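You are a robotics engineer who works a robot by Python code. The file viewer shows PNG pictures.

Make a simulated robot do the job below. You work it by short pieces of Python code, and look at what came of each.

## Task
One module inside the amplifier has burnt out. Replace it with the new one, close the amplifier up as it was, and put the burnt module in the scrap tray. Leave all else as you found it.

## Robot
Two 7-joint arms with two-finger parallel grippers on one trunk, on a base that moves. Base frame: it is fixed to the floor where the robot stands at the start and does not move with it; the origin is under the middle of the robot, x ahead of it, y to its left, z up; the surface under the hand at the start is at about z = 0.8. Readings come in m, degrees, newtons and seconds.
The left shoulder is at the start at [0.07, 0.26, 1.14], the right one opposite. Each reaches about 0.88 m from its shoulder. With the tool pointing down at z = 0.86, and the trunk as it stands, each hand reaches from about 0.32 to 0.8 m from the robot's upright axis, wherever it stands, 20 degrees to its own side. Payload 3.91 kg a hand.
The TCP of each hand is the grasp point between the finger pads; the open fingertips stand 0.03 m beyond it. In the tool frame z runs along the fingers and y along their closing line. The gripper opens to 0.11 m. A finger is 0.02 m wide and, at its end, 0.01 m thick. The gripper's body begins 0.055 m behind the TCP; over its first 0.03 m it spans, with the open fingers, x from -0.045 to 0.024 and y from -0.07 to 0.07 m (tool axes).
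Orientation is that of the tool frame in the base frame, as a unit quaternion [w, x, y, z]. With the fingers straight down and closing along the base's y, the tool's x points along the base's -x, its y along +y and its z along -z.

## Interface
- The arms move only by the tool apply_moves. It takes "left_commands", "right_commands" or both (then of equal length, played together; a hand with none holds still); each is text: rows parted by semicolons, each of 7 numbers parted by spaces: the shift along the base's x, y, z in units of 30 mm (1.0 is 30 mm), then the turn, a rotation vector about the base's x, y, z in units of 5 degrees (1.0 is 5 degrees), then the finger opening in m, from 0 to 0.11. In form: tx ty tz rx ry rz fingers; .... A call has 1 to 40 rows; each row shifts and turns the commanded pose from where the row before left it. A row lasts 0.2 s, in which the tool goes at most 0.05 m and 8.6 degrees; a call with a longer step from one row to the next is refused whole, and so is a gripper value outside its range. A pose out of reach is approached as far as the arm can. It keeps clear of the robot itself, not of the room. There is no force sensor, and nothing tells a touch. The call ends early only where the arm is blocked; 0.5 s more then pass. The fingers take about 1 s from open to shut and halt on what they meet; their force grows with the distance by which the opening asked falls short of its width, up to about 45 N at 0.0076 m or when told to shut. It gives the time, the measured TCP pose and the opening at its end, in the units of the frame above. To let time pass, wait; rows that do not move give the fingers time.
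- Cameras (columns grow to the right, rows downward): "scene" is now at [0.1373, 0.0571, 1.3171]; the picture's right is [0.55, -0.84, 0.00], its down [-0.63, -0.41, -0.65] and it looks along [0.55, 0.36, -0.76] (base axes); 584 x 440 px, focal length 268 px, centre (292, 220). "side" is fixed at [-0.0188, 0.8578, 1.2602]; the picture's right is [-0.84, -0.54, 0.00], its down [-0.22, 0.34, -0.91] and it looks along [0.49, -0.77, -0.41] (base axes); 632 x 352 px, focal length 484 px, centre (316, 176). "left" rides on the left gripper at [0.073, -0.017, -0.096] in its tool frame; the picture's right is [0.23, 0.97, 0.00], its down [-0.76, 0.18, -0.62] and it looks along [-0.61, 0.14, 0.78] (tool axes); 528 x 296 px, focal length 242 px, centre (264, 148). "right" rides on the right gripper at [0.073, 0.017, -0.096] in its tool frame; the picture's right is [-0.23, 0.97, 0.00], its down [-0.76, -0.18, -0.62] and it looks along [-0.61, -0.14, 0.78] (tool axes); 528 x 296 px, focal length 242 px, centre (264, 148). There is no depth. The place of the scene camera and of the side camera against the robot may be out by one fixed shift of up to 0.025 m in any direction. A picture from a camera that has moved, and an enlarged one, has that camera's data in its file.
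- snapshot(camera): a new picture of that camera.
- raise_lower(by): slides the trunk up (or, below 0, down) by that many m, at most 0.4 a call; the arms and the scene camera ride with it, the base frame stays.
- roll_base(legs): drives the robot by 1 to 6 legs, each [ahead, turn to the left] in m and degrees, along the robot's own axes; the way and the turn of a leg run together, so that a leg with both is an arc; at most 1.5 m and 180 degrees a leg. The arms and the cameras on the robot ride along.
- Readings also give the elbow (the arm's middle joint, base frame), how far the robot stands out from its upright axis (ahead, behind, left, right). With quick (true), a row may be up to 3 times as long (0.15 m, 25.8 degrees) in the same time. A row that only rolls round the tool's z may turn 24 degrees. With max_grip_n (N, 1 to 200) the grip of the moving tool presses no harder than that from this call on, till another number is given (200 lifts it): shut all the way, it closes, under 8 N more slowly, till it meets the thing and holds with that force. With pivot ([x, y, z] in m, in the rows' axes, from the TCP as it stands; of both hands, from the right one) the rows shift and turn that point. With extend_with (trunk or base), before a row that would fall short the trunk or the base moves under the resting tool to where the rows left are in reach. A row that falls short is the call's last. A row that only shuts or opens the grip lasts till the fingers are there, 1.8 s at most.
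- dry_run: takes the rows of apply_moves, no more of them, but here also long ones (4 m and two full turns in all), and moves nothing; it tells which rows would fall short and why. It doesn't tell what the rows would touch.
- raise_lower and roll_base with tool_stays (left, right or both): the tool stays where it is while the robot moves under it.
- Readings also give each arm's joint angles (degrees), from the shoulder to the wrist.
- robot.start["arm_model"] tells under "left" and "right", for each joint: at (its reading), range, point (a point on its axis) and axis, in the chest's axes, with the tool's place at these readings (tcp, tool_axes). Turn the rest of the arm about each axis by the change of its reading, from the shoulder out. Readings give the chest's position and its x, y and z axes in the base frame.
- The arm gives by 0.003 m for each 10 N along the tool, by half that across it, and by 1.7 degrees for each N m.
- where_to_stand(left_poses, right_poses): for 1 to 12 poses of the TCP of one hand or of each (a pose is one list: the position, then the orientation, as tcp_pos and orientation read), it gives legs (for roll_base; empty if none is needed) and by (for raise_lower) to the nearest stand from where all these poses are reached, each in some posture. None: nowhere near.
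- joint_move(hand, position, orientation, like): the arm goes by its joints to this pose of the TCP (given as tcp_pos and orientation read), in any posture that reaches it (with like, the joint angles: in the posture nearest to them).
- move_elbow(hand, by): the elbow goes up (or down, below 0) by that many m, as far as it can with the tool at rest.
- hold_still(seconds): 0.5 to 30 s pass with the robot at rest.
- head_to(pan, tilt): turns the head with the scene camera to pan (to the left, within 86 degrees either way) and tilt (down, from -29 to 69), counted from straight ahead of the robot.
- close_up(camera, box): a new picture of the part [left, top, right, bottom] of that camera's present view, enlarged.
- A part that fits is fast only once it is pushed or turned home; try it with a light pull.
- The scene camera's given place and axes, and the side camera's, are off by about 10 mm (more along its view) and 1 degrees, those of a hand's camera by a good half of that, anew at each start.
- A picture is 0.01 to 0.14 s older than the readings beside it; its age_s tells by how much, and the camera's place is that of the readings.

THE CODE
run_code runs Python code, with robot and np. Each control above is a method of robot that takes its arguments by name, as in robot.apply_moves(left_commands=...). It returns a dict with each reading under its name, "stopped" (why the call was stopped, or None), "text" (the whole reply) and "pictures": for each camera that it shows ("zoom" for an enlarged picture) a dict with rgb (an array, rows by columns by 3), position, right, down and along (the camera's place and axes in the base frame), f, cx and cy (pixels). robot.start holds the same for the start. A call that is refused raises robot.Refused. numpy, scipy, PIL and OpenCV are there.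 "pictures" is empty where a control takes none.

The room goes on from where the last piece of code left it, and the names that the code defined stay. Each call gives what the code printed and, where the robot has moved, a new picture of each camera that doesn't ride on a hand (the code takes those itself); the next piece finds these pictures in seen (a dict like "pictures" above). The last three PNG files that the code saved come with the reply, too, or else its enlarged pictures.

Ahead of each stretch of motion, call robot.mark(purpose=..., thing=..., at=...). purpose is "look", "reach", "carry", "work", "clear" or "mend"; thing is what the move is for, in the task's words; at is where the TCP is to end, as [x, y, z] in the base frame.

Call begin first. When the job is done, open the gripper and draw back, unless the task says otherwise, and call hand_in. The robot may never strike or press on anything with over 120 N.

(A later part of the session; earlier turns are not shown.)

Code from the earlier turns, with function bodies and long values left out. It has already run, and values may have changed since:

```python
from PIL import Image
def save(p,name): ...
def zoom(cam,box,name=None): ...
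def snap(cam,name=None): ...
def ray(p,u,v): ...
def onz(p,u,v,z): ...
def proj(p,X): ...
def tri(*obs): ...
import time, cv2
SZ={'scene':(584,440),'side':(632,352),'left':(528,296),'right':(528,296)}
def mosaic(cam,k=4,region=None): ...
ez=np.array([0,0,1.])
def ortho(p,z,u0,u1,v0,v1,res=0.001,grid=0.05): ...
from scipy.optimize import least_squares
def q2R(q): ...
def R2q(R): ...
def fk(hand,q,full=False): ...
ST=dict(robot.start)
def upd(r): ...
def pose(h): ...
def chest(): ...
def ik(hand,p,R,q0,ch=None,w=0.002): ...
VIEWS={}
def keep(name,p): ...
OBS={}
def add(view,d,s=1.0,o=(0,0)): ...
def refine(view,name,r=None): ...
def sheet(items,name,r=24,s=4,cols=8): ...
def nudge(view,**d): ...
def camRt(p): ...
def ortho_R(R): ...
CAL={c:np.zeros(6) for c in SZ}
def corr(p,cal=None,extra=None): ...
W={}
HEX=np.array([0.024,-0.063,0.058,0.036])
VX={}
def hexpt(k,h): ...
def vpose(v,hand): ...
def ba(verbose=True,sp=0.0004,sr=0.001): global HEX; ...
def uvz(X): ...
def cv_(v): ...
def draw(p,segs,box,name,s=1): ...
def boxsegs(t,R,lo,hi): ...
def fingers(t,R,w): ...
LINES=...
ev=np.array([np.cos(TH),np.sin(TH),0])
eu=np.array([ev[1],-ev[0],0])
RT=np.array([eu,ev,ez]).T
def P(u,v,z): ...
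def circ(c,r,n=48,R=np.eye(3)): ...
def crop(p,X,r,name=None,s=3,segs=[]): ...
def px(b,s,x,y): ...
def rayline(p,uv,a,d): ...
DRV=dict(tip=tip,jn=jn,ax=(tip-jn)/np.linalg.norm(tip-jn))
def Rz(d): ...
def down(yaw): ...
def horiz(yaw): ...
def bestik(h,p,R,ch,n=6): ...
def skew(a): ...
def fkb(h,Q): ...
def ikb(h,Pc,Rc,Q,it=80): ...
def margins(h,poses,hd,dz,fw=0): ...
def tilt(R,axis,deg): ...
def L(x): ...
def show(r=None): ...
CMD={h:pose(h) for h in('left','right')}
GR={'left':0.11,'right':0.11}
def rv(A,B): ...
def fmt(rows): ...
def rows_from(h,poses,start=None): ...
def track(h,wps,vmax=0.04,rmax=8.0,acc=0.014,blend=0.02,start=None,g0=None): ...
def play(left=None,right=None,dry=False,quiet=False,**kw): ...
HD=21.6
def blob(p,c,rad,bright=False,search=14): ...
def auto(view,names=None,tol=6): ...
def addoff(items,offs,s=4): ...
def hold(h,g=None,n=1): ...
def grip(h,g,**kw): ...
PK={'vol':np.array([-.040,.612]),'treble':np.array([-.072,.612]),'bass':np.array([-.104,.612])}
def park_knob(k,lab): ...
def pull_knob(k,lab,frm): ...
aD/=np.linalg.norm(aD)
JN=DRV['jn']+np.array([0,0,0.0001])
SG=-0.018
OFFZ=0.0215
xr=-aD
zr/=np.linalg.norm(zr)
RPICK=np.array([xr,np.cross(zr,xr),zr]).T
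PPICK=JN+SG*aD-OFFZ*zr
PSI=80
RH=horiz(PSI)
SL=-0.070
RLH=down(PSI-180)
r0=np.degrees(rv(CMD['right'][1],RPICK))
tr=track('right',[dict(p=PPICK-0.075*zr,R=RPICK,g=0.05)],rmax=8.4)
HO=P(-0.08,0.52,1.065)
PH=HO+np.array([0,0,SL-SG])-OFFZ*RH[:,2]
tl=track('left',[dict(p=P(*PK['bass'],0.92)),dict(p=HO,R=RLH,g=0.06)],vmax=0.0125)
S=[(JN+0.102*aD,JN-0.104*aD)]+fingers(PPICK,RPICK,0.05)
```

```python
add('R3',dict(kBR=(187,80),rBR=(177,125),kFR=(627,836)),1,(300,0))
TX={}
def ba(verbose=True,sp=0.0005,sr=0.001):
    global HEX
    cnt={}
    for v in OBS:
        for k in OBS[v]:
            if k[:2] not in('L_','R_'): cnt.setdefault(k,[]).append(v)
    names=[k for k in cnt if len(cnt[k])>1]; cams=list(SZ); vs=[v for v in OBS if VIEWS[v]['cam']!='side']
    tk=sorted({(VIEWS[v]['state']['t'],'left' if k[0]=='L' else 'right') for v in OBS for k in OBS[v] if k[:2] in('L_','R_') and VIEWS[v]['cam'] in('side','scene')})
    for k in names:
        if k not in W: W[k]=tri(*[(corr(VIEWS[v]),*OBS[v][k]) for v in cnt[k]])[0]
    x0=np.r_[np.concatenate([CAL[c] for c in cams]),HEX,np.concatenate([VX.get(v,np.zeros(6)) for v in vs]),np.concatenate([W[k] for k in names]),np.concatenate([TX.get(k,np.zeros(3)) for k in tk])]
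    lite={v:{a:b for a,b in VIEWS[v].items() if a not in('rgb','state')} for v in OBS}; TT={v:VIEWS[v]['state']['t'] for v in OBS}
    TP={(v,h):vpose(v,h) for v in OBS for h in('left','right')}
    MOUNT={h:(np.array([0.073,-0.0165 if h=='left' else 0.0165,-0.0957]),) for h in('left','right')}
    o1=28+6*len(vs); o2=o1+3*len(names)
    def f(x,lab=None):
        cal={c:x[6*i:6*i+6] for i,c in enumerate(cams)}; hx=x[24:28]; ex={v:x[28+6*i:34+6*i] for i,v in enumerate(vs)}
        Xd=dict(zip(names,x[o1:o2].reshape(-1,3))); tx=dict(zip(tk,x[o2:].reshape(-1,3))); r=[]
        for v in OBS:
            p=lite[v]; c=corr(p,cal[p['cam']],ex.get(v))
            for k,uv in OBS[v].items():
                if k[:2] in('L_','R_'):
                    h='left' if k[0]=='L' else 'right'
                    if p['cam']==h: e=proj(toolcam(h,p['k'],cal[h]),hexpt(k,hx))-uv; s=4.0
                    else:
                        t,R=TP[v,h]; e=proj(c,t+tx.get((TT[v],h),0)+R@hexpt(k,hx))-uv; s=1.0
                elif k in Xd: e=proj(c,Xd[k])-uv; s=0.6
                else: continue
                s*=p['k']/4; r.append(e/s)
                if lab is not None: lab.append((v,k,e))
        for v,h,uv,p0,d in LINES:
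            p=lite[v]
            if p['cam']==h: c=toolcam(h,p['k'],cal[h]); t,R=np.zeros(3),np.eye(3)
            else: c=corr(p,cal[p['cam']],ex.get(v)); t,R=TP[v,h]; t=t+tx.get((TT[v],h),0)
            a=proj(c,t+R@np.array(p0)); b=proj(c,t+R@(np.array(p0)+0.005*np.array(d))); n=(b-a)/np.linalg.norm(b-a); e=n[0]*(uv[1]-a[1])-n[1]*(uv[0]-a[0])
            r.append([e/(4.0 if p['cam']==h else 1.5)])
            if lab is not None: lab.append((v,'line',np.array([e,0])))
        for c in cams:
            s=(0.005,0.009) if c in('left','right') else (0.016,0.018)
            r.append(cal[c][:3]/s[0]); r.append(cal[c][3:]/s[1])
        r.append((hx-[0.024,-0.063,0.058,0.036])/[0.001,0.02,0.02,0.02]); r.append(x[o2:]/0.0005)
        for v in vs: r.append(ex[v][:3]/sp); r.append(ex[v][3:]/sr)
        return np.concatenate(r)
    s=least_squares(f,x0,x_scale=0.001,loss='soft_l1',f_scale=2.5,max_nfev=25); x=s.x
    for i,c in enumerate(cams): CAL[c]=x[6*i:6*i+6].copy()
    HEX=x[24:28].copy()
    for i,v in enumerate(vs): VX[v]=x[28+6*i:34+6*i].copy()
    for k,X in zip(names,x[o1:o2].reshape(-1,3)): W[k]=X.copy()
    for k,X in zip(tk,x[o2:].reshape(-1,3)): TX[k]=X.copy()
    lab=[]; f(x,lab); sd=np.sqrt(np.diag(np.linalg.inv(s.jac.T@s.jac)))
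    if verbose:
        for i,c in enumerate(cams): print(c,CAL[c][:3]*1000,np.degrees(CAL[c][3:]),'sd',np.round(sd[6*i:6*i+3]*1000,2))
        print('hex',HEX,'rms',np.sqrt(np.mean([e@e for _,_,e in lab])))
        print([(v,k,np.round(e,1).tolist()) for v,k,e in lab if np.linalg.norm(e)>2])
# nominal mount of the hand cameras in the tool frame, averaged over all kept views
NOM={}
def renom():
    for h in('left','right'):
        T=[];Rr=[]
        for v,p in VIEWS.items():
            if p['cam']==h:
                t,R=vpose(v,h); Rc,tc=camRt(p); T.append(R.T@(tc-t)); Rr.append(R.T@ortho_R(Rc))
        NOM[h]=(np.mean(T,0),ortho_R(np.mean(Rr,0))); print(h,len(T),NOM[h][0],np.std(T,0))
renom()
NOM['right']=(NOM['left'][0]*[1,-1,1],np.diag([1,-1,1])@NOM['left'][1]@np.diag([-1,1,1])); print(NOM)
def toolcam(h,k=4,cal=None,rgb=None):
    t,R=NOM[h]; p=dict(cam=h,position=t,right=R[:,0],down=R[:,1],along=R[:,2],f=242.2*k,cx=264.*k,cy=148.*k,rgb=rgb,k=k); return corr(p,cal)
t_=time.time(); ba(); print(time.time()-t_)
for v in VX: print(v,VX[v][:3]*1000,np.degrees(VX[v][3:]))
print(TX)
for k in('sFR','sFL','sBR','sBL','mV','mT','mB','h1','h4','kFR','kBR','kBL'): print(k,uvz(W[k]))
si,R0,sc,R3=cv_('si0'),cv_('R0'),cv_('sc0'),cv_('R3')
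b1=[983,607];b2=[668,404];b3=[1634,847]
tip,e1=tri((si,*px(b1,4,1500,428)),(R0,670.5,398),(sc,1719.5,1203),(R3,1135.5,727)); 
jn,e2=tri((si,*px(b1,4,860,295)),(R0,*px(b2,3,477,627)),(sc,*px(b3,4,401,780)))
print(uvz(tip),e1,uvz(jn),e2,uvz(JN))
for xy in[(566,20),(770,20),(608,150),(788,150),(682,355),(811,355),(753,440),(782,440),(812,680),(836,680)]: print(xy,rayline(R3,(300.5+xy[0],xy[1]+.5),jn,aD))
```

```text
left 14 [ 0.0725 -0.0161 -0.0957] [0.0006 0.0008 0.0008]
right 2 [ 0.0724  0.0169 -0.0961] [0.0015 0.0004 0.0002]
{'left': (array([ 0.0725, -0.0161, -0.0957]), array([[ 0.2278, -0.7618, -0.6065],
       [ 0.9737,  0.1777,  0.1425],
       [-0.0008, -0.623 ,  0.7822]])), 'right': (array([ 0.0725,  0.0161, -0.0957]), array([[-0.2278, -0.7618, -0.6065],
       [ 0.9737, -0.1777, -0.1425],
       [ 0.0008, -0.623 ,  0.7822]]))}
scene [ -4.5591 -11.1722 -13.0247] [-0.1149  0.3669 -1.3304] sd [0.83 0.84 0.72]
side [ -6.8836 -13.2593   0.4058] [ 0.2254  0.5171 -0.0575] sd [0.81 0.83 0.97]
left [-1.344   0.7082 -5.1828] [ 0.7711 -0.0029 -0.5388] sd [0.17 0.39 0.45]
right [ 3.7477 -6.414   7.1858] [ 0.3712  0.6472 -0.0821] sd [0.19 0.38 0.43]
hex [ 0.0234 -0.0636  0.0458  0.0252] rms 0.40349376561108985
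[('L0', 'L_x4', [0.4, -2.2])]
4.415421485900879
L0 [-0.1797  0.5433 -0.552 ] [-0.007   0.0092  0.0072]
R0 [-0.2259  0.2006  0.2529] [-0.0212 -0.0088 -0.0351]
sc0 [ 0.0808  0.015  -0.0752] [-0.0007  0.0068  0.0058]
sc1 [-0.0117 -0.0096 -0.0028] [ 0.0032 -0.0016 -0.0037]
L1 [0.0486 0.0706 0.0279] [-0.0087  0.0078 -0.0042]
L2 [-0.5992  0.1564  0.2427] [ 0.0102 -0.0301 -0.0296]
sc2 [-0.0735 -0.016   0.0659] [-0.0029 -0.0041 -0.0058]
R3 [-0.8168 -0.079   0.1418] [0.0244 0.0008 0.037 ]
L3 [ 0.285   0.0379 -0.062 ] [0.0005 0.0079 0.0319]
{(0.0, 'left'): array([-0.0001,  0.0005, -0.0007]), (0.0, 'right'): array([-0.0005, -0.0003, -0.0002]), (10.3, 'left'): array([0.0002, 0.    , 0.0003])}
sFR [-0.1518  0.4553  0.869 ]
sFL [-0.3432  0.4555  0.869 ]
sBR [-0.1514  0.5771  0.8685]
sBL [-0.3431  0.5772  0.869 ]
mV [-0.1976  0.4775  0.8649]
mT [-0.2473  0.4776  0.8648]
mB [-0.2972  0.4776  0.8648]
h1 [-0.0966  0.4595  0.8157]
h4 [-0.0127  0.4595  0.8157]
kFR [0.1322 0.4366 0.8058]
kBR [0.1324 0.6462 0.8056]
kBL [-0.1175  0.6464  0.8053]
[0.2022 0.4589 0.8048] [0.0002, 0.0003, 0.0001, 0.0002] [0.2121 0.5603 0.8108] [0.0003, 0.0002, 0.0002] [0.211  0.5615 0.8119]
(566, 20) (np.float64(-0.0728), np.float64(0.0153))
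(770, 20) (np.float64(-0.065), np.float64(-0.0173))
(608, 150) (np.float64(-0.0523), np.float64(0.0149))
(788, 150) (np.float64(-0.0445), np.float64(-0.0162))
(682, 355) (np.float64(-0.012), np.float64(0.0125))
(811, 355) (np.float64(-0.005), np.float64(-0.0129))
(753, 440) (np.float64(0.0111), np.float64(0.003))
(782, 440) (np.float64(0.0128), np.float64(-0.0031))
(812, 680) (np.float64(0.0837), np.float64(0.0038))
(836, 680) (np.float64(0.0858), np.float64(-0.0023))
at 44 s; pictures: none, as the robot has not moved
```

```python
JN=jn.copy(); aD=RT@np.array([-0.099,-0.993,-0.063]); aD/=np.linalg.norm(aD)
OFFZ=0.0215
xr=-aD; zr=-ez-(-ez@xr)*xr; zr/=np.linalg.norm(zr); RPICK=np.array([xr,np.cross(zr,xr),zr]).T
PPICK=JN+SG*aD-OFFZ*zr; print(uvz(PPICK),uvz(PPICK+0.03*zr))
robot.mark(purpose='reach',thing='screwdriver',at=L(PPICK))
play(right=track('right',[dict(p=PPICK-0.025*zr,R=RPICK,g=0.048),dict(p=PPICK,v=0.01)]))
grip('right',0.0,max_grip_n=200)
keep('R4',mosaic('right',4,(132,0,396,222)))
def tv(v):
    p=VIEWS[v]; return toolcam(p['cam'],p['k'],None,p['rgb'])
S=[(np.array([0.086,0,OFFZ]),np.array([-0.12,0,OFFZ]))]
draw(tv('R4'),S,(528,0,1584,888),'a.png',1);
```

```text
[0.2137 0.5768 0.8334] [0.2139 0.5787 0.8035]
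right 6 rows; uvz [0.2127 0.5769 0.8333] err mm [-1.   0.  -0.1] deg [-0.11 -0.35 -0.  ] w 0.048 q [100.2, 29.9, -117.4, 94.9, -66.6, 3.5, -15.5] t 45.8
right 1 rows; uvz [0.2128 0.5771 0.8333] err mm [-0.9  0.2 -0.1] deg [ 0.02 -0.26 -0.22] w 0.0265 q [100.2, 30.1, -117.3, 95.1, -66.4, 3.2, -15.4] t 46.6
at 47 s; pictures: scene, side, a.png
```

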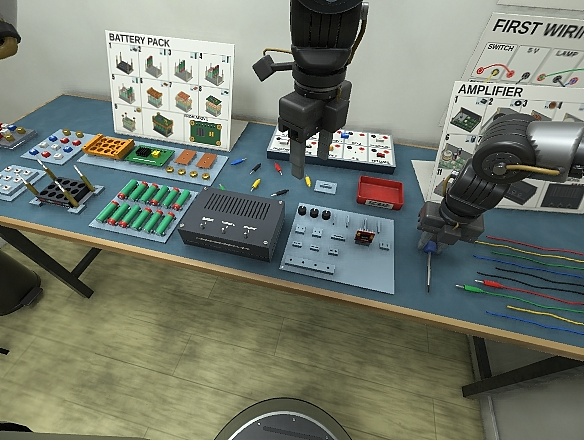

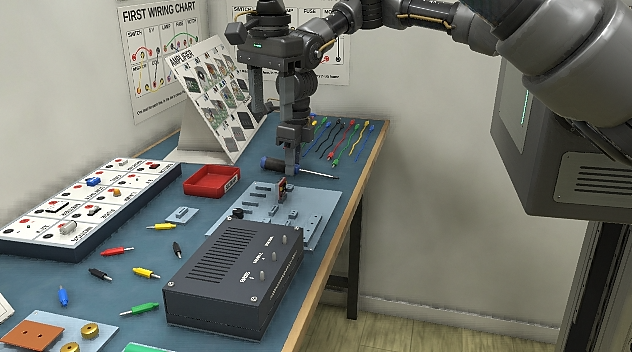

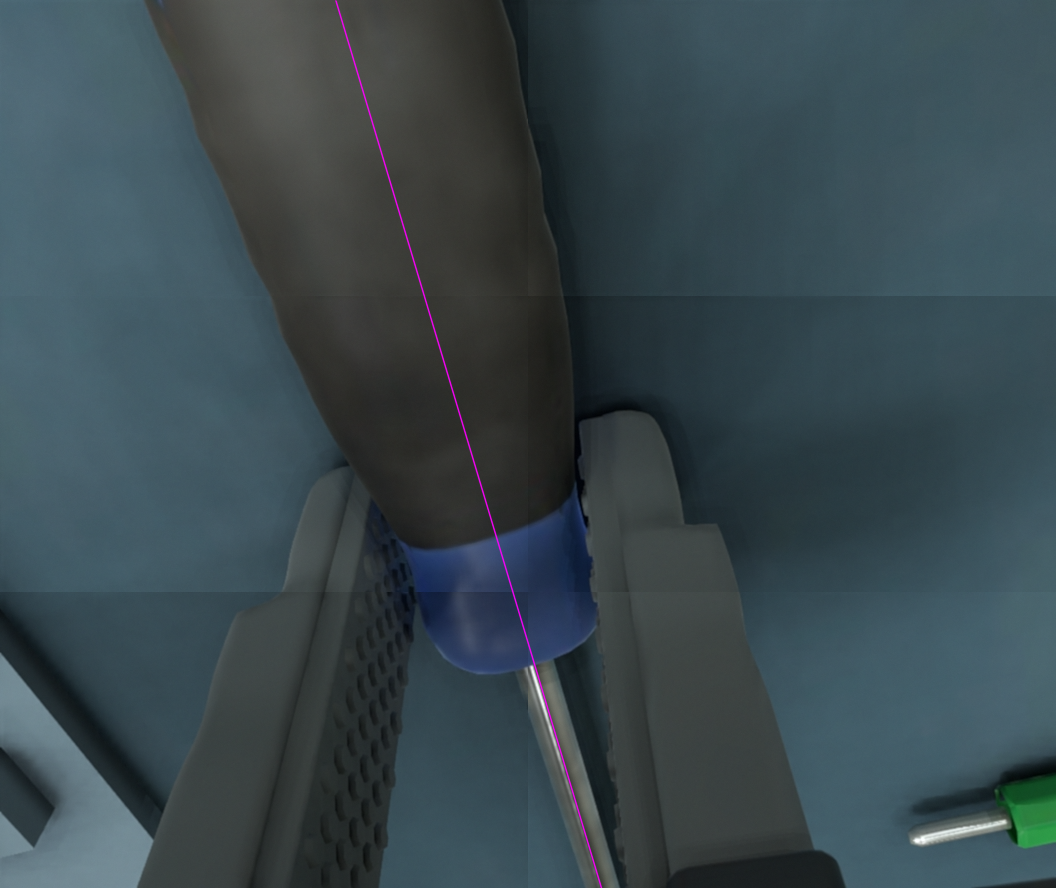

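```python
PRE=PH-0.05*RH[:,2]
tr=track('right',[dict(p=PPICK+[0,0,0.06]),dict(p=PRE,R=RH)],blend=0.025,rmax=7.5)
def boxpts(lo,hi,n=5):
    g=np.stack(np.meshgrid(*[np.linspace(a,b,n) for a,b in zip(lo,hi)]),-1).reshape(-1,3); return g
def handpts(h,p,R,w):
    s=1 if h=='right' else -1
    G=np.vstack([boxpts((-.045,-.075,-.125),(.024,.075,-.055),7),boxpts((.05,s*.017-.025,-.125),(.105,s*.017+.025,-.07)),boxpts((-.01,w/2,-.055),(.01,w/2+.015,.03)),boxpts((-.01,-w/2-.015,-.055),(.01,-w/2,.03)),boxpts((-.045,-.045,-.25),(.045,.045,-.125))])
    return p+G@R.T
from scipy.spatial import cKDTree
TL=cKDTree(handpts('left',HO,RLH,0.06))
for p,R,g in tr[::2]+tr[-1:]+[(PH,RH,0)]:
    tp=p+R@[-0.12,0,OFFZ]; bt=p+R@[0.086,0,OFFZ]
    print(uvz(tp),uvz(bt),'hand-hand %.3f butt %.3f'%(TL.query(handpts('right',p,R,0.026))[0].min(),TL.query(bt)[0]))
play(right=tr+track('right',[dict(p=PH)],start=(PRE,RH)),dry=True);
```

```text
[0.202  0.459  0.8155] [0.2224 0.6636 0.8285] hand-hand 0.174 butt 0.359
[0.198  0.4574 0.8624] [0.214  0.6619 0.8819] hand-hand 0.171 butt 0.324
[0.1766 0.453  0.8585] [0.1699 0.6504 0.9172] hand-hand 0.145 butt 0.267
[0.1509 0.4538 0.8547] [0.1272 0.6337 0.9523] hand-hand 0.140 butt 0.211
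[0.1209 0.459  0.8535] [0.0871 0.6121 0.9872] hand-hand 0.131 butt 0.156
[0.0867 0.4675 0.8561] [0.0506 0.5864 1.0204] hand-hand 0.108 butt 0.107
[0.0483 0.4778 0.8635] [0.0177 0.5575 1.051 ] hand-hand 0.084 butt 0.068
[0.006  0.4884 0.8763] [-0.0117  0.5264  1.078 ] hand-hand 0.061 butt 0.046
[-0.0295  0.4959  0.8903] [-0.0323  0.5012  1.0962] hand-hand 0.037 butt 0.025
[-0.0356  0.497   0.893 ] [-0.0356  0.497   1.099 ] hand-hand 0.034 butt 0.022
[-0.08   0.52   0.893] [-0.08   0.52   1.099] hand-hand 0.012 butt 0.021
22 rows: every row is in reach
at 47 s; pictures: scene, side
```

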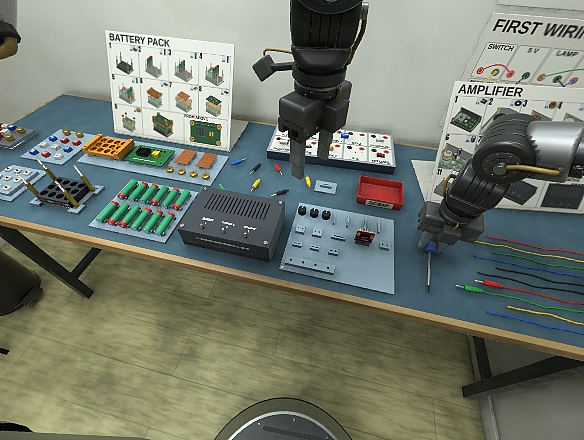

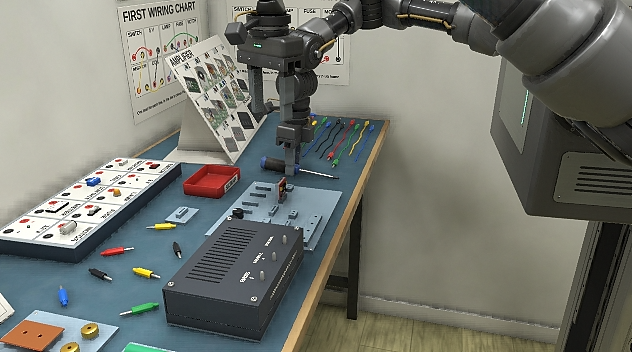

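```python
robot.mark(purpose='carry',thing='screwdriver: pass it upright to the left hand',at=L(PH))
play(right=tr); TR_PICK=tr
keep('R5',mosaic('right',4,(132,0,396,222))); keep('L5',mosaic('left',4,(132,0,396,222))); keep('si5',mosaic('side',4,(158,0,474,264))); keep('sc5',mosaic('scene',4,(219,55,438,330)))
auto('sc5')
p,R=pose('right'); S=[(p+R@[-0.12,0,OFFZ],p+R@[0.086,0,OFFZ])]
i1,bb1=crop(cv_('si5'),p+R@[-0.02,0,OFFZ],(150,300),None,2,S)
i2,bb2=crop(cv_('sc5'),p+R@[-0.02,0,OFFZ],(150,300),None,2,S)
Image.fromarray(np.hstack([i1,i2])).save('a.png'); print(bb1,bb2)
Image.fromarray(np.hstack([draw(cv_('L5'),S,(628,0,1484,888),None,1),draw(cv_('R5'),S,(628,0,1484,888),None,1)])).save('b.png')
```

```text
right 18 rows; uvz [-0.0153  0.4866  1.0132] err mm [ 1.2 -0.5  0.2] deg [-0.18  0.01 -0.39] w 0.0265 q [64.0, 41.6, -88.8, 130.7, 13.9, -28.0, -118.6] t 50.7
sc5 median shift [0.1578 0.1161] 12 of 17
[1022  229 1322  829] [1174  489 1474 1089]
at 51 s; pictures: scene, side, a.png, b.png
```

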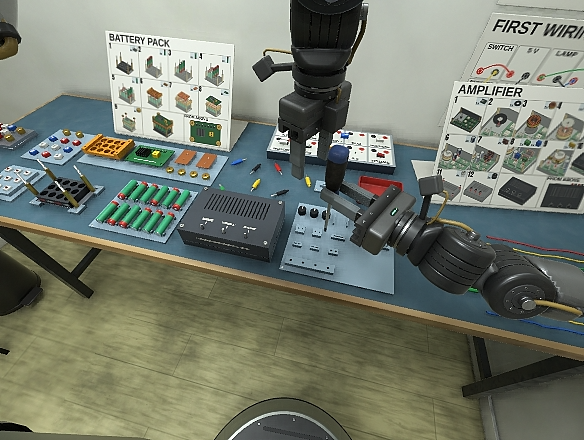

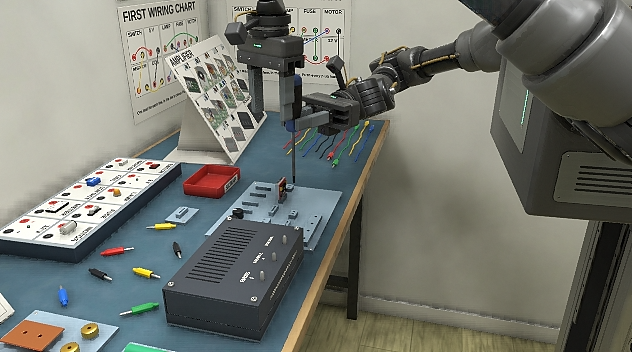

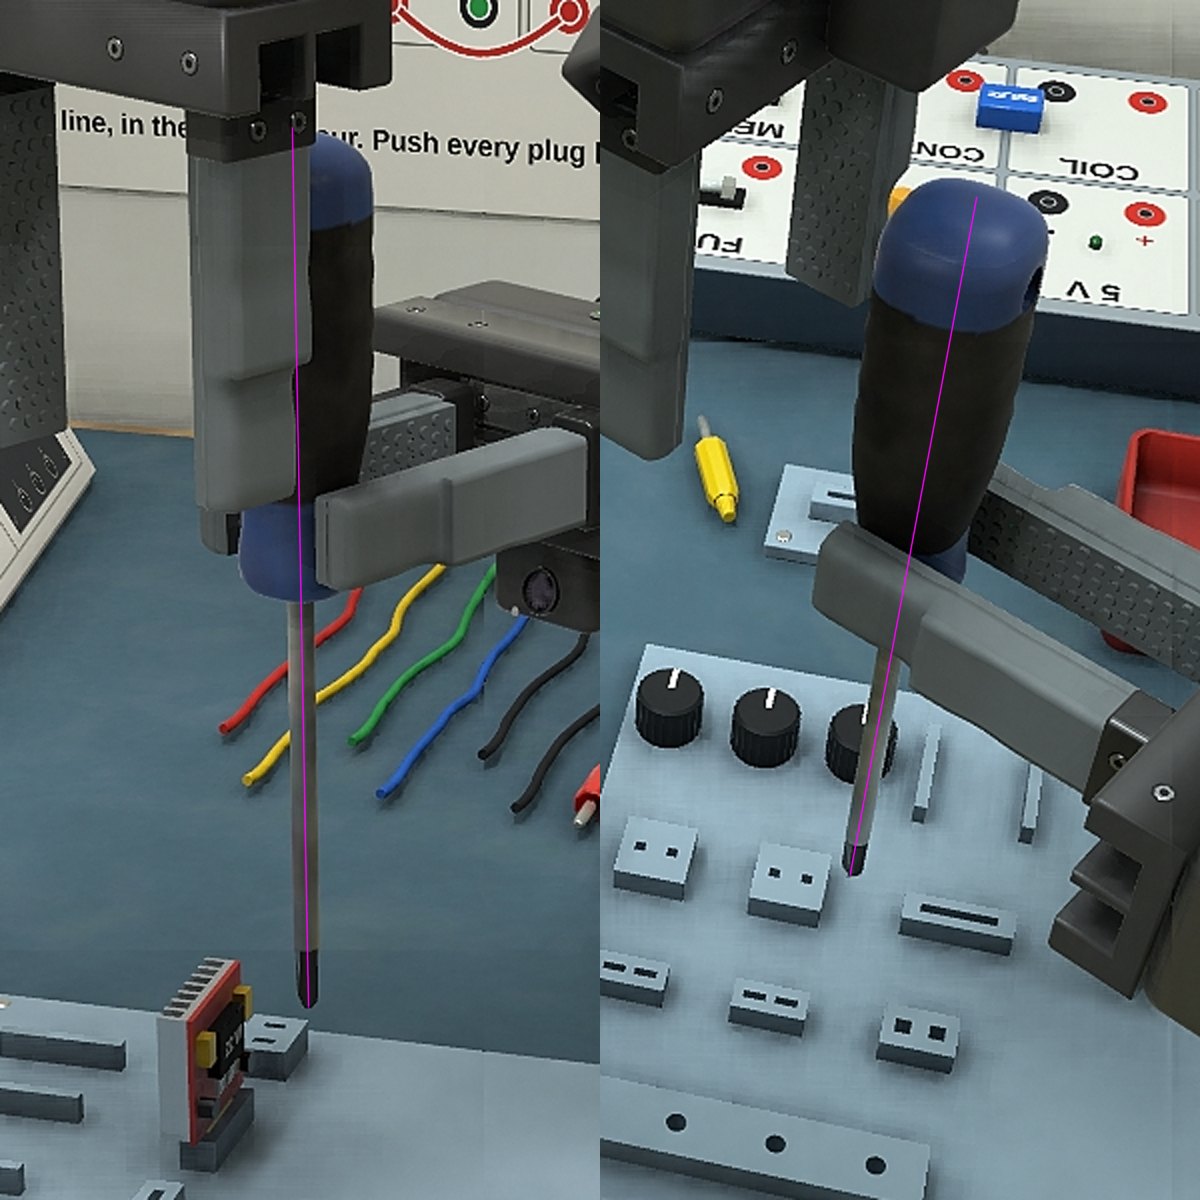

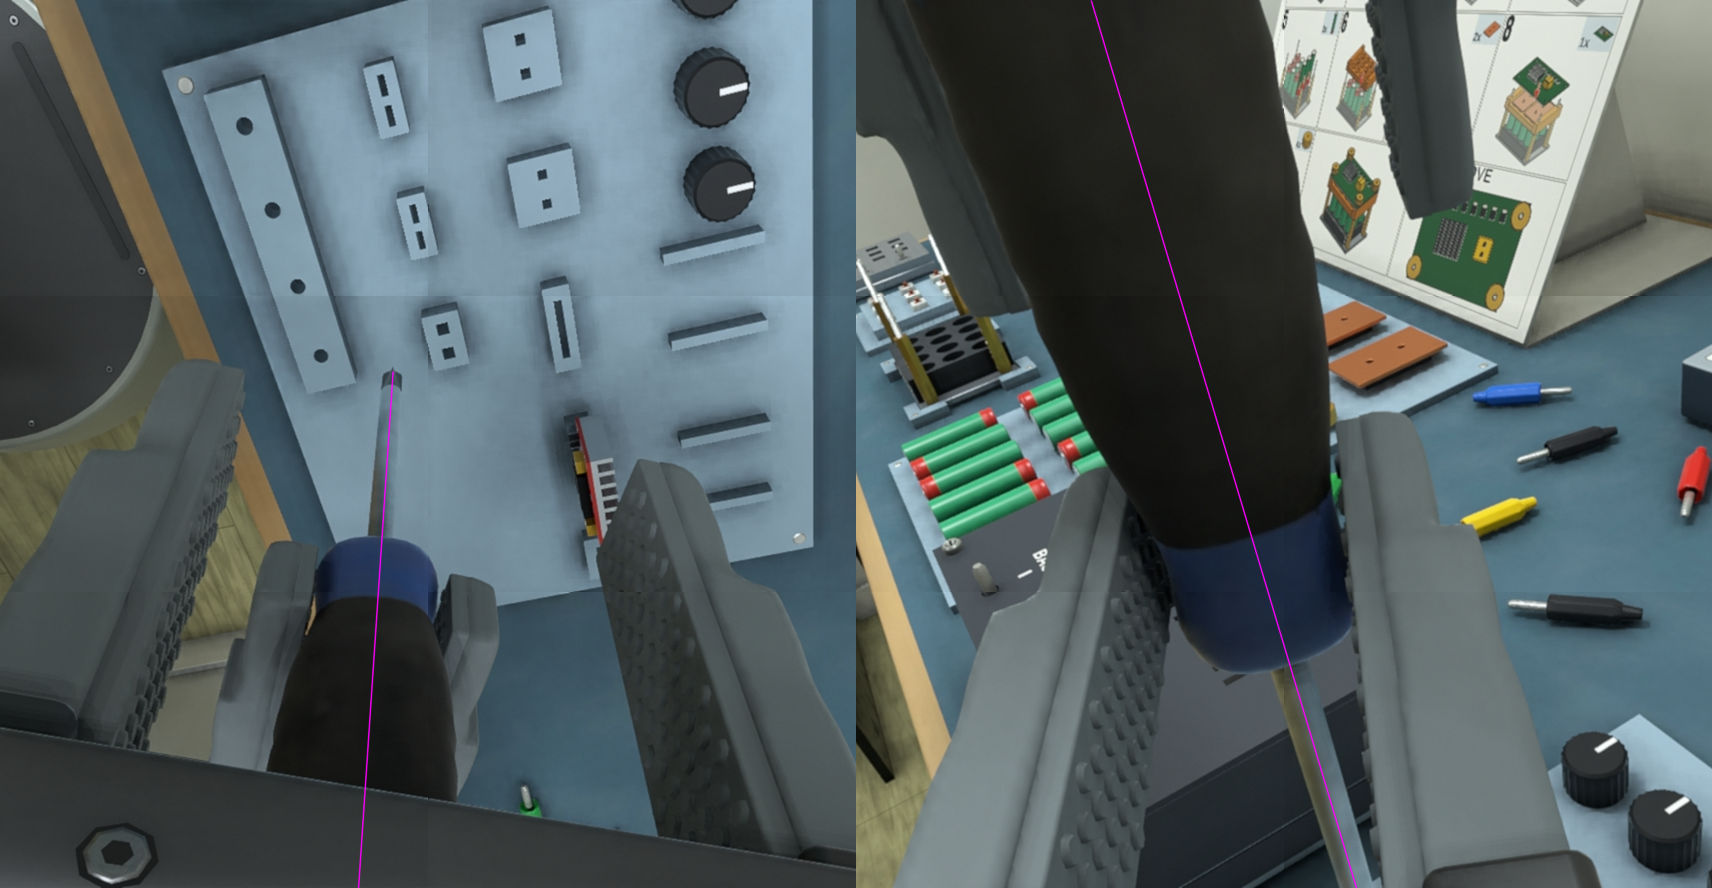

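```python
ba(False)
si,sc,L5=cv_('si5'),cv_('sc5'),cv_('L5')
tp,e=tri((si,*px(bb1,2,308,1008)),(sc,*px(bb2,2,253,876)),(L5,628+392.5,369)); print(uvz(tp),e)
def axisfit(obs,p0,d0):
    # obs: (cam,uv) on the axis; returns point at p0's level and direction
    a=np.cross(d0,[1,0,0]) if abs(d0[0])<.9 else np.cross(d0,[0,1,0]); a/=np.linalg.norm(a); b=np.cross(d0,a)
    def f(x):
        p=p0+x[0]*a+x[1]*b; d=d0+x[2]*a+x[3]*b; d=d/np.linalg.norm(d); r=[]
        for c,uv in obs:
            o,rr=ray(c,*uv); n=np.cross(rr,d); r.append((o-p)@n/np.linalg.norm(n))
        return np.array(r)
    s=least_squares(f,np.zeros(4),x_scale=0.001); x=s.x; d=d0+x[2]*a+x[3]*b
    return p0+x[0]*a+x[1]*b,d/np.linalg.norm(d),np.round(s.fun*1000,2)
obs=[(si,px(bb1,2,301,620)),(si,px(bb1,2,307.5,940)),(si,px(bb1,2,308,1008)),(si,px(bb1,2,295,200)),(sc,px(bb2,2,253,876)),(sc,px(bb2,2,355,300)),(sc,px(bb2,2,283,680)),(sc,px(bb2,2,327,470)),(L5,(628+392.5,380)),(L5,(628+381.5,525)),(L5,(628+365,760))]
p0,d0,res=axisfit(obs,PRE+RH@[0.052,0,OFFZ],-ez); print(uvz(p0),uvz(d0),res)
pl,Rl=pose('left'); print(uvz(pl),uvz(Rl[:,2]),uvz(PRE+RH@[0.052,0,OFFZ]))
items=[('si5','L_x%d'%i,proj(si,HO+RLH@hexpt('L_x%d'%i,HEX))) for i in range(1,5)]
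sheet(items,'a.png',24,4,4)
print(uvz(L5['position']-RLH@toolcam('left')['position']))
auto('L5'); ba(False); L5=cv_('L5'); tc=toolcam('left'); Rw=camRt(L5)[0]@camRt(tc)[0].T; print('left from its camera',uvz(L5['position']-Rw@tc['position']),uvz(Rw[:,2]))
```

```text
[-0.0341  0.4964  0.8925] [0.0002, 0.0006, 0.0007]
[-0.0346  0.4964  1.065 ] [ 0.0038 -0.0007 -1.    ] [ 0.19 -0.03  0.12 -0.08 -0.48  0.05  0.81 -0.51 -0.12 -0.15  0.06]
[-0.0798  0.5201  1.0659] [ 0.0021  0.0052 -1.    ] [-0.0356  0.497   1.065 ]
[-0.0803  0.5192  1.0655]
L5 median shift [-0.9887 -0.1478] 10 of 10
left from its camera [-0.0801  0.5196  1.0657] [ 0.0013  0.0015 -1.    ]
at 51 s; pictures: a.png
```

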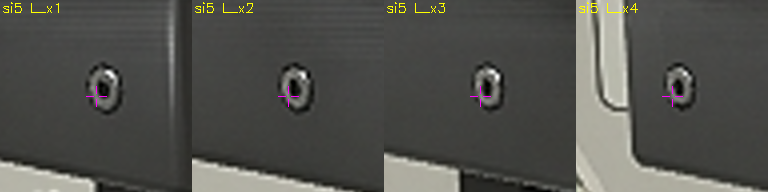

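```python
PH1=PH+P(-0.001,0.0002,0)
play(right=track('right',[dict(p=PH1,v=0.014)]))
robot.mark(purpose='reach',thing='screwdriver handle, from above with the left hand',at=L(HO))
grip('left',0.0,max_grip_n=200)
keep('L6',mosaic('left',4,(132,0,396,222)))
S=[(np.array([0,0,-0.03]),np.array([0,0,0.172]))]
draw(tv('L6'),S,(628,0,1484,888),'a.png',1);
```

```text
right 5 rows; uvz [-0.0623  0.5105  1.0133] err mm [-0.4  0.2  0.3] deg [-0.15 -0.06 -0.33] w 0.0265 q [65.4, 33.8, -87.8, 123.5, 12.0, -29.1, -116.8] t 52.1
left 1 rows; uvz [-0.0799  0.5199  1.0657] err mm [ 0.1 -0.1  0.7] deg [ 0.3  -0.12  0.18] w 0.0326 q [126.6, 2.0, -112.7, 86.6, -71.2, 37.6, 51.7] t 52.9
at 53 s; pictures: scene, side, a.png
```

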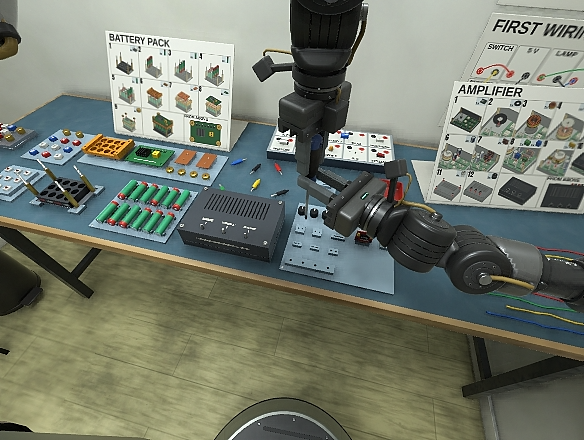

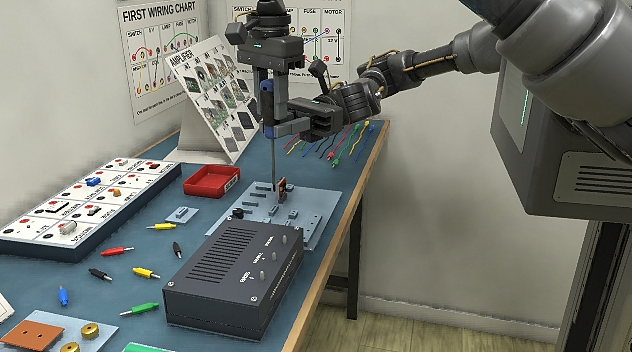

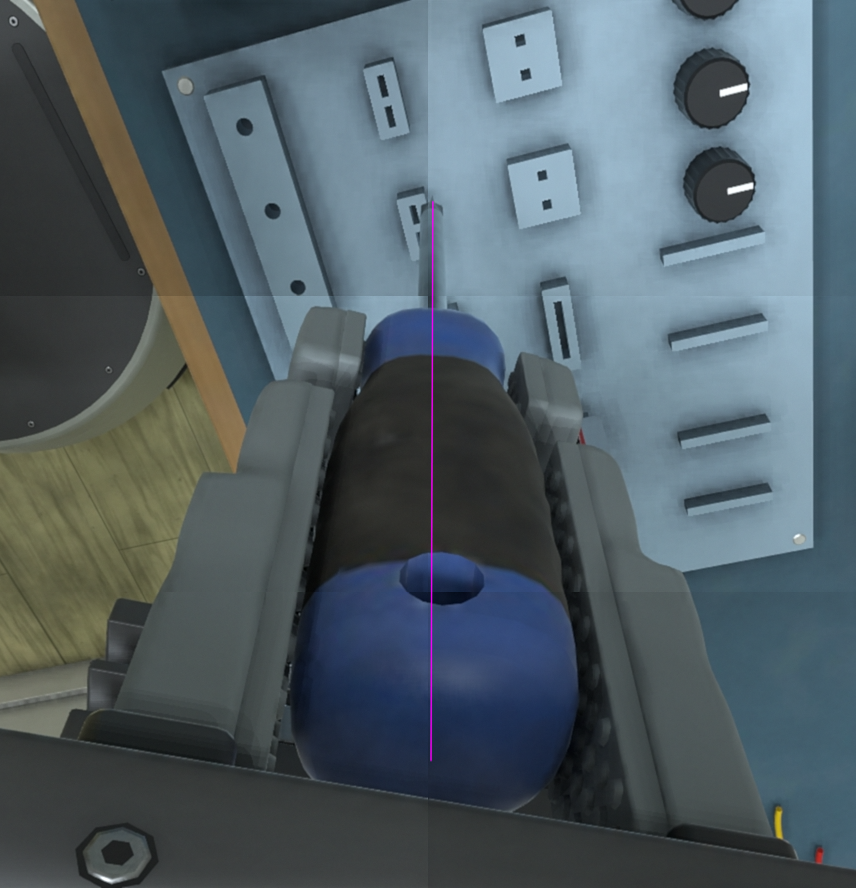

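```python
robot.mark(purpose='clear',thing='screwdriver: right hand lets go',at=L(PH-0.09*RH[:,2]))
grip('right',0.05)
RWAIT=PH-0.09*RH[:,2]
play(right=track('right',[dict(p=RWAIT)]))
keep('L7',mosaic('left',4,(132,0,396,222)))
LT=0.172
SC={k:W['s'+k].copy() for k in('FR','BR','BL','FL')}
pv=SC['FR']+[0,0,LT+0.010]
print(margins('left',[(pv,down(-100))],HD,0))
tl=track('left',[dict(p=pv,rot=[0,0,-215])],rmax=8.4)
for p,R,g in tl[::4]: print(round(cKDTree(handpts('right',RWAIT,RH,0.05)).query(handpts('left',p,R,0.033))[0].min(),3),end=' ')
play(left=tl,dry=True)
Image.fromarray(np.hstack([draw(tv(v),S,(900,100,1200,400),None,2) for v in('L6','L7')])).save('a.png')
```

```text
right 1 rows; uvz [-0.0633  0.5104  1.0137] err mm [-1.4  0.1  0.7] deg [-0.26 -0.02 -0.44] w 0.0505 q [65.5, 33.8, -87.8, 123.6, 12.0, -29.2, -116.7] t 53.8
right 5 rows; uvz [0.0186 0.4698 1.0143] err mm [-0.3  1.1  1.3] deg [-0.15 -0.06 -0.33] w 0.0505 q [62.6, 48.0, -88.7, 135.7, 14.4, -26.3, -119.6] t 55.2
(array([25.006]), array([[ 133.7715,   14.54  , -119.0148,  111.4768,  -58.994 ,   33.4148,
          63.6513]]))
0.072 0.064 0.06 0.065 0.079 0.101 0.095 28 rows: every row is in reach
at 55 s; pictures: scene, side, a.png
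```

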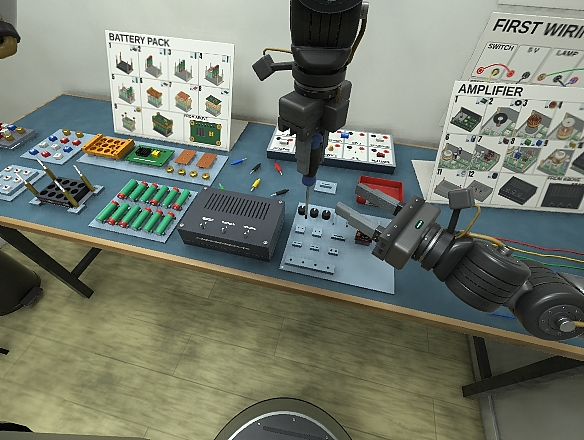

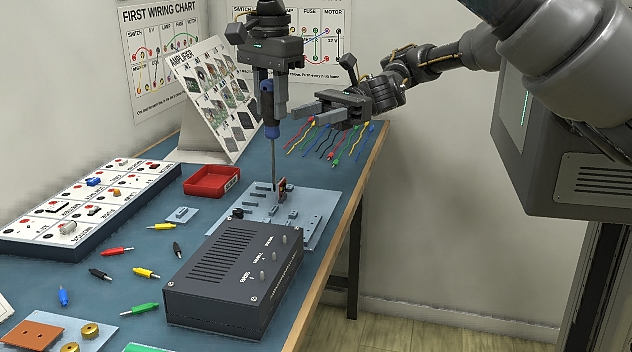

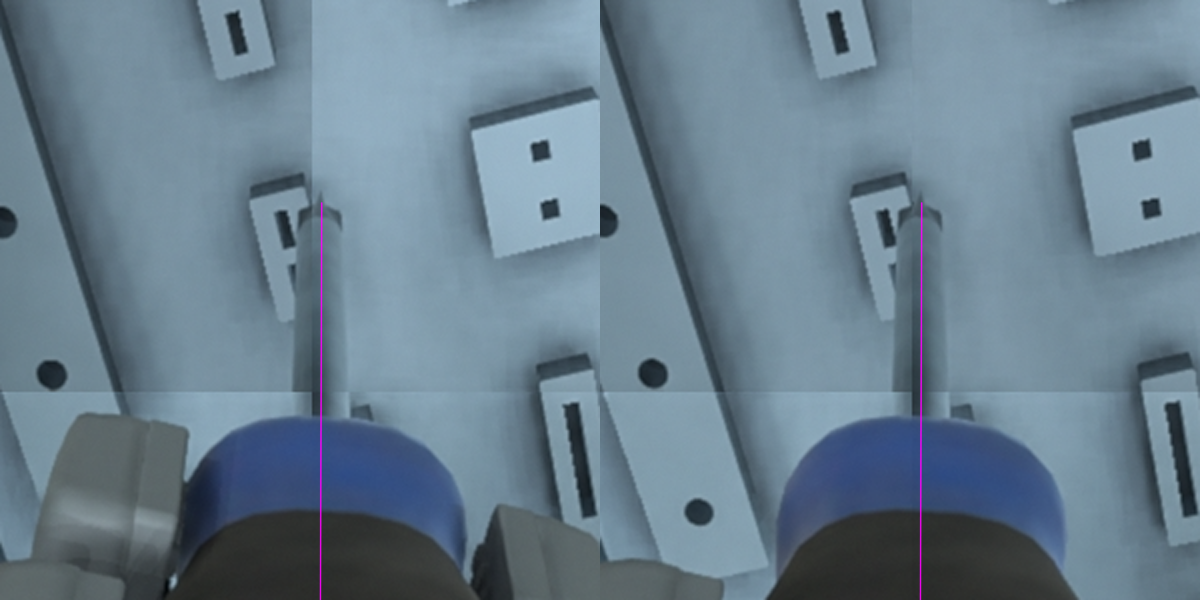

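```python
robot.mark(purpose='carry',thing='screwdriver to the front right cover screw',at=L(pv))
play(left=tl)
def zat(cam,X,k=6,name=None):
    base=snap(cam); base['cam']=cam; c=proj(corr(base),X); Wd,H=SZ[cam]; w,h=Wd/k,H/k
    x0=float(np.clip(c[0]-w/2,0,Wd-w)); y0=float(np.clip(c[1]-h/2,0,H-h))
    z=zoom(cam,[x0,y0,x0+w,y0+h]); z['cam']=cam; z['k']=z['f']/base['f']; return corr(z)
def look(X,name='a.png',cams=('side','scene','left'),r=70,s=4,segs=[]):
    out={};T=[]
    for c in cams:
        z=zat(c,X); im,b=crop(z,X,r,None,s,segs); out[c]=(z,b,s); T.append(im)
    if name: Image.fromarray(np.hstack(T)).save(name)
    return out if name else (out,np.hstack(T))
def cross(X,r=0.001): return [(X-r*e,X+r*e) for e in(eu,ev,ez)]
o=look(SC['FR']+[0,0,0.006],r=65,segs=cross(SC['FR'])+cross(SC['FR']+[0,0,0.01]))
o2=look(SC['FR']+[0,0,0.006],'b.png',r=65)
```

```text
left 28 rows; uvz [-0.1518  0.4542  1.052 ] err mm [ 0. -1.  1.] deg [ 0.02 -0.23  0.18] w 0.0326 q [139.6, 11.3, -128.1, 112.2, -47.7, 35.7, -148.7] t 61.2
at 61 s; pictures: scene, side, a.png, b.png
```

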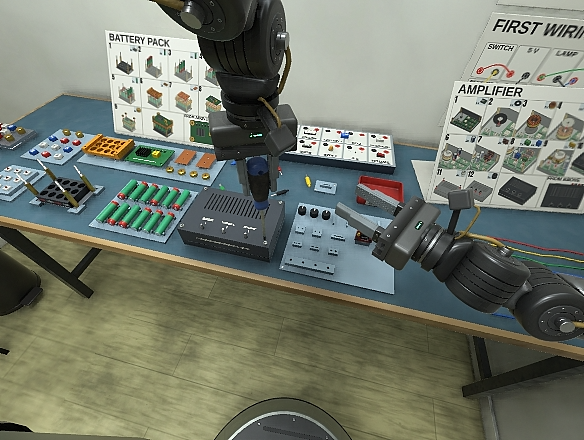

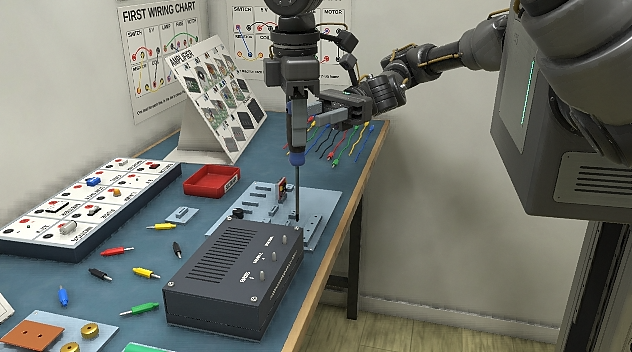

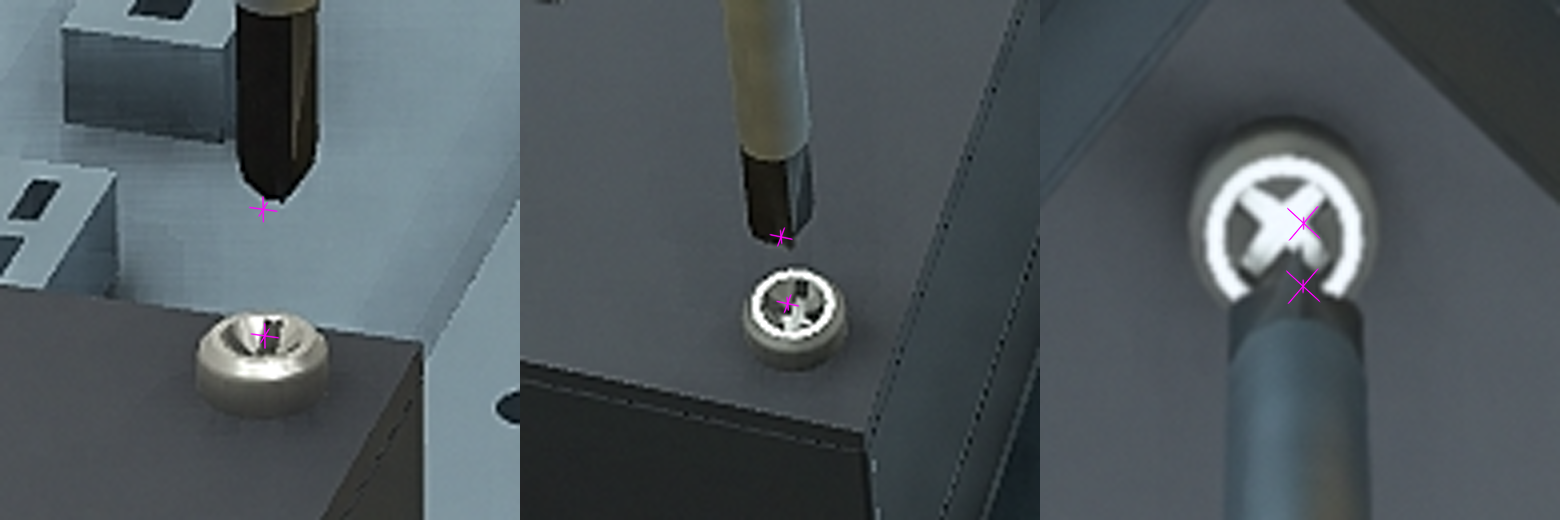

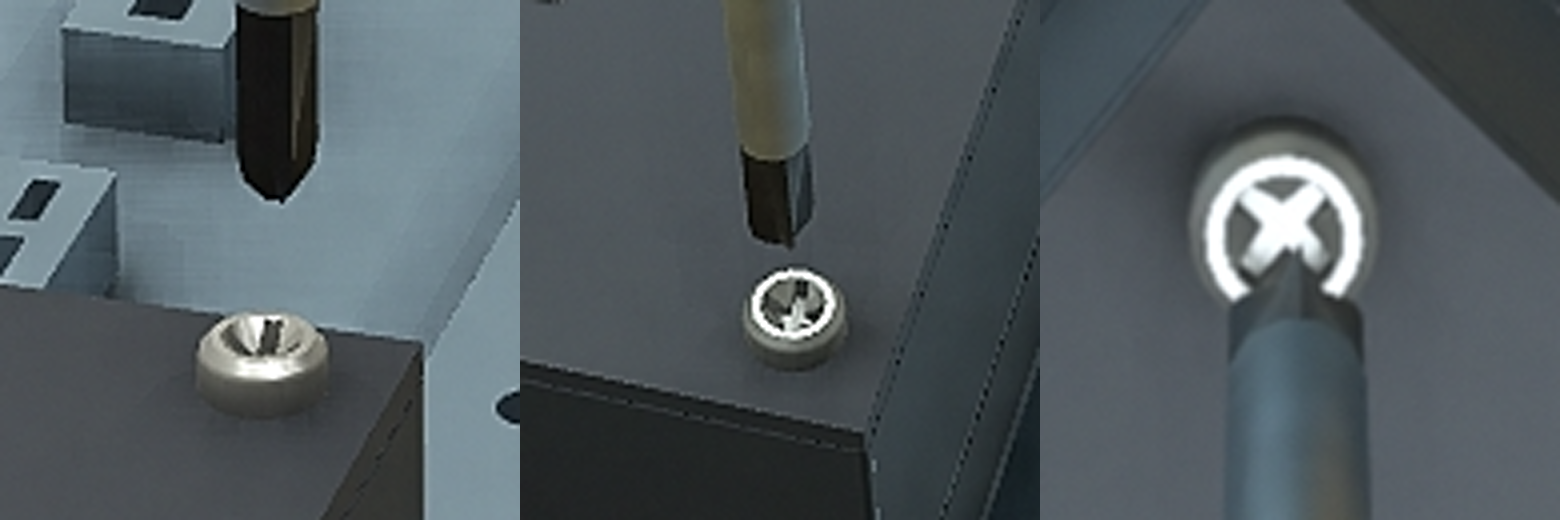

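```python
YAW=-315.0
COR=P(0.0005,0.0008,0)
def at_screw(k,dz): return SC[k]+COR+[0,0,LT+dz]   # dz: tip height above the seated head's top
robot.mark(purpose='work',thing='front right cover screw: seat the screwdriver and unscrew it',at=L(at_screw('FR',-0.0053)))
play(left=track('left',[dict(p=at_screw('FR',0.001),rot=[0,0,62.4]),dict(p=at_screw('FR',-0.0053),v=0.003)],blend=0)); YAW+=62.4
o=look(SC['FR']+[0,0,0.002],r=65)
```

```text
left 13 rows; uvz [-0.1515  0.4547  1.0386] err mm [-0.1 -1.3  2.9] deg [ 0.18  0.14 -0.31] w 0.0326 q [134.5, 12.9, -122.5, 112.2, -54.6, 32.4, -87.6] t 64.1
at 64 s; pictures: scene, side, a.png
```

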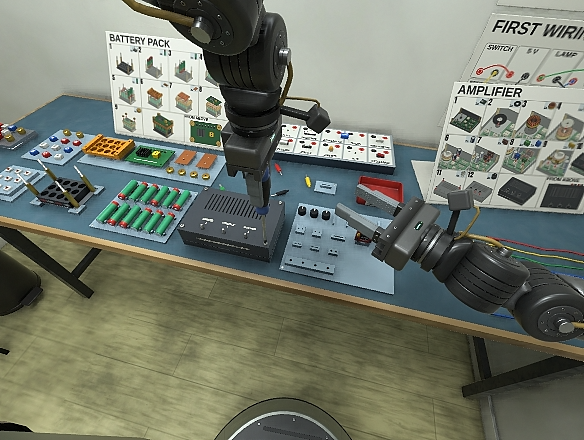

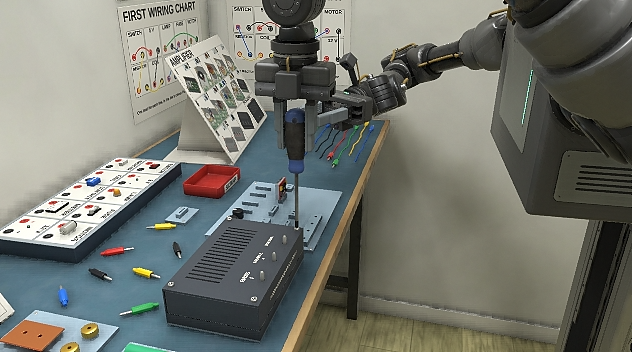

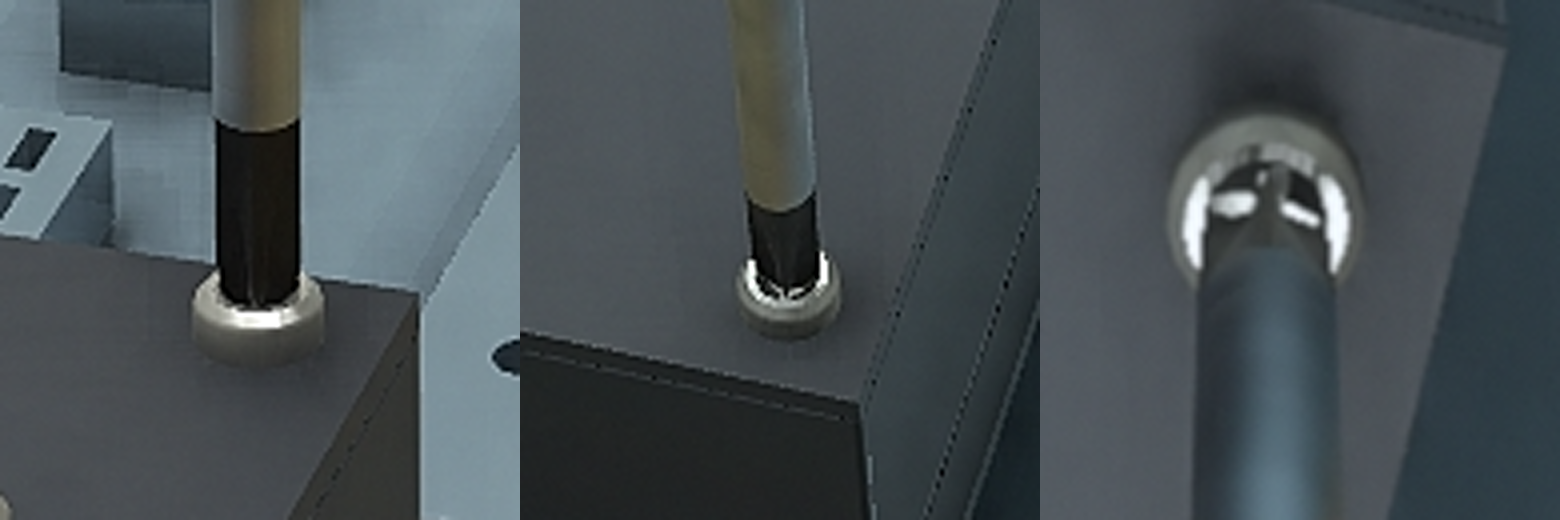

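```python
def roll(total,p=None,R=None,step=22.0,first=8.0,g=None):
    p=CMD['left'][0] if p is None else p; R=CMD['left'][1] if R is None else R; g=GR['left'] if g is None else g
    a=abs(total); st=[]
    if a>2*first+step: st=[first]; n=int(np.ceil((a-2*first)/step)); st+=[(a-2*first)/n]*n+[first]
    else: n=int(np.ceil(a/max(first,step/2))); st=[a/n]*n
    return [(p.copy(),Rz(np.sign(total)*c)@R,g) for c in np.cumsum(st)]
H0={}
z=zat('side',SC['FR']); H0['FR']=z
play(left=roll(252.6,step=18)); YAW+=252.6
o=look(SC['FR']+[0,0,0.002],r=65)
```

```text
left 16 rows; uvz [-0.1506  0.455   1.0386] err mm [ 0.7 -1.1  2.9] deg [-0.18  0.18  0.11] w 0.0326 q [126.8, 16.2, -110.2, 110.8, -68.8, 29.7, 162.0] t 67.7
at 68 s; pictures: scene, side, a.png
```

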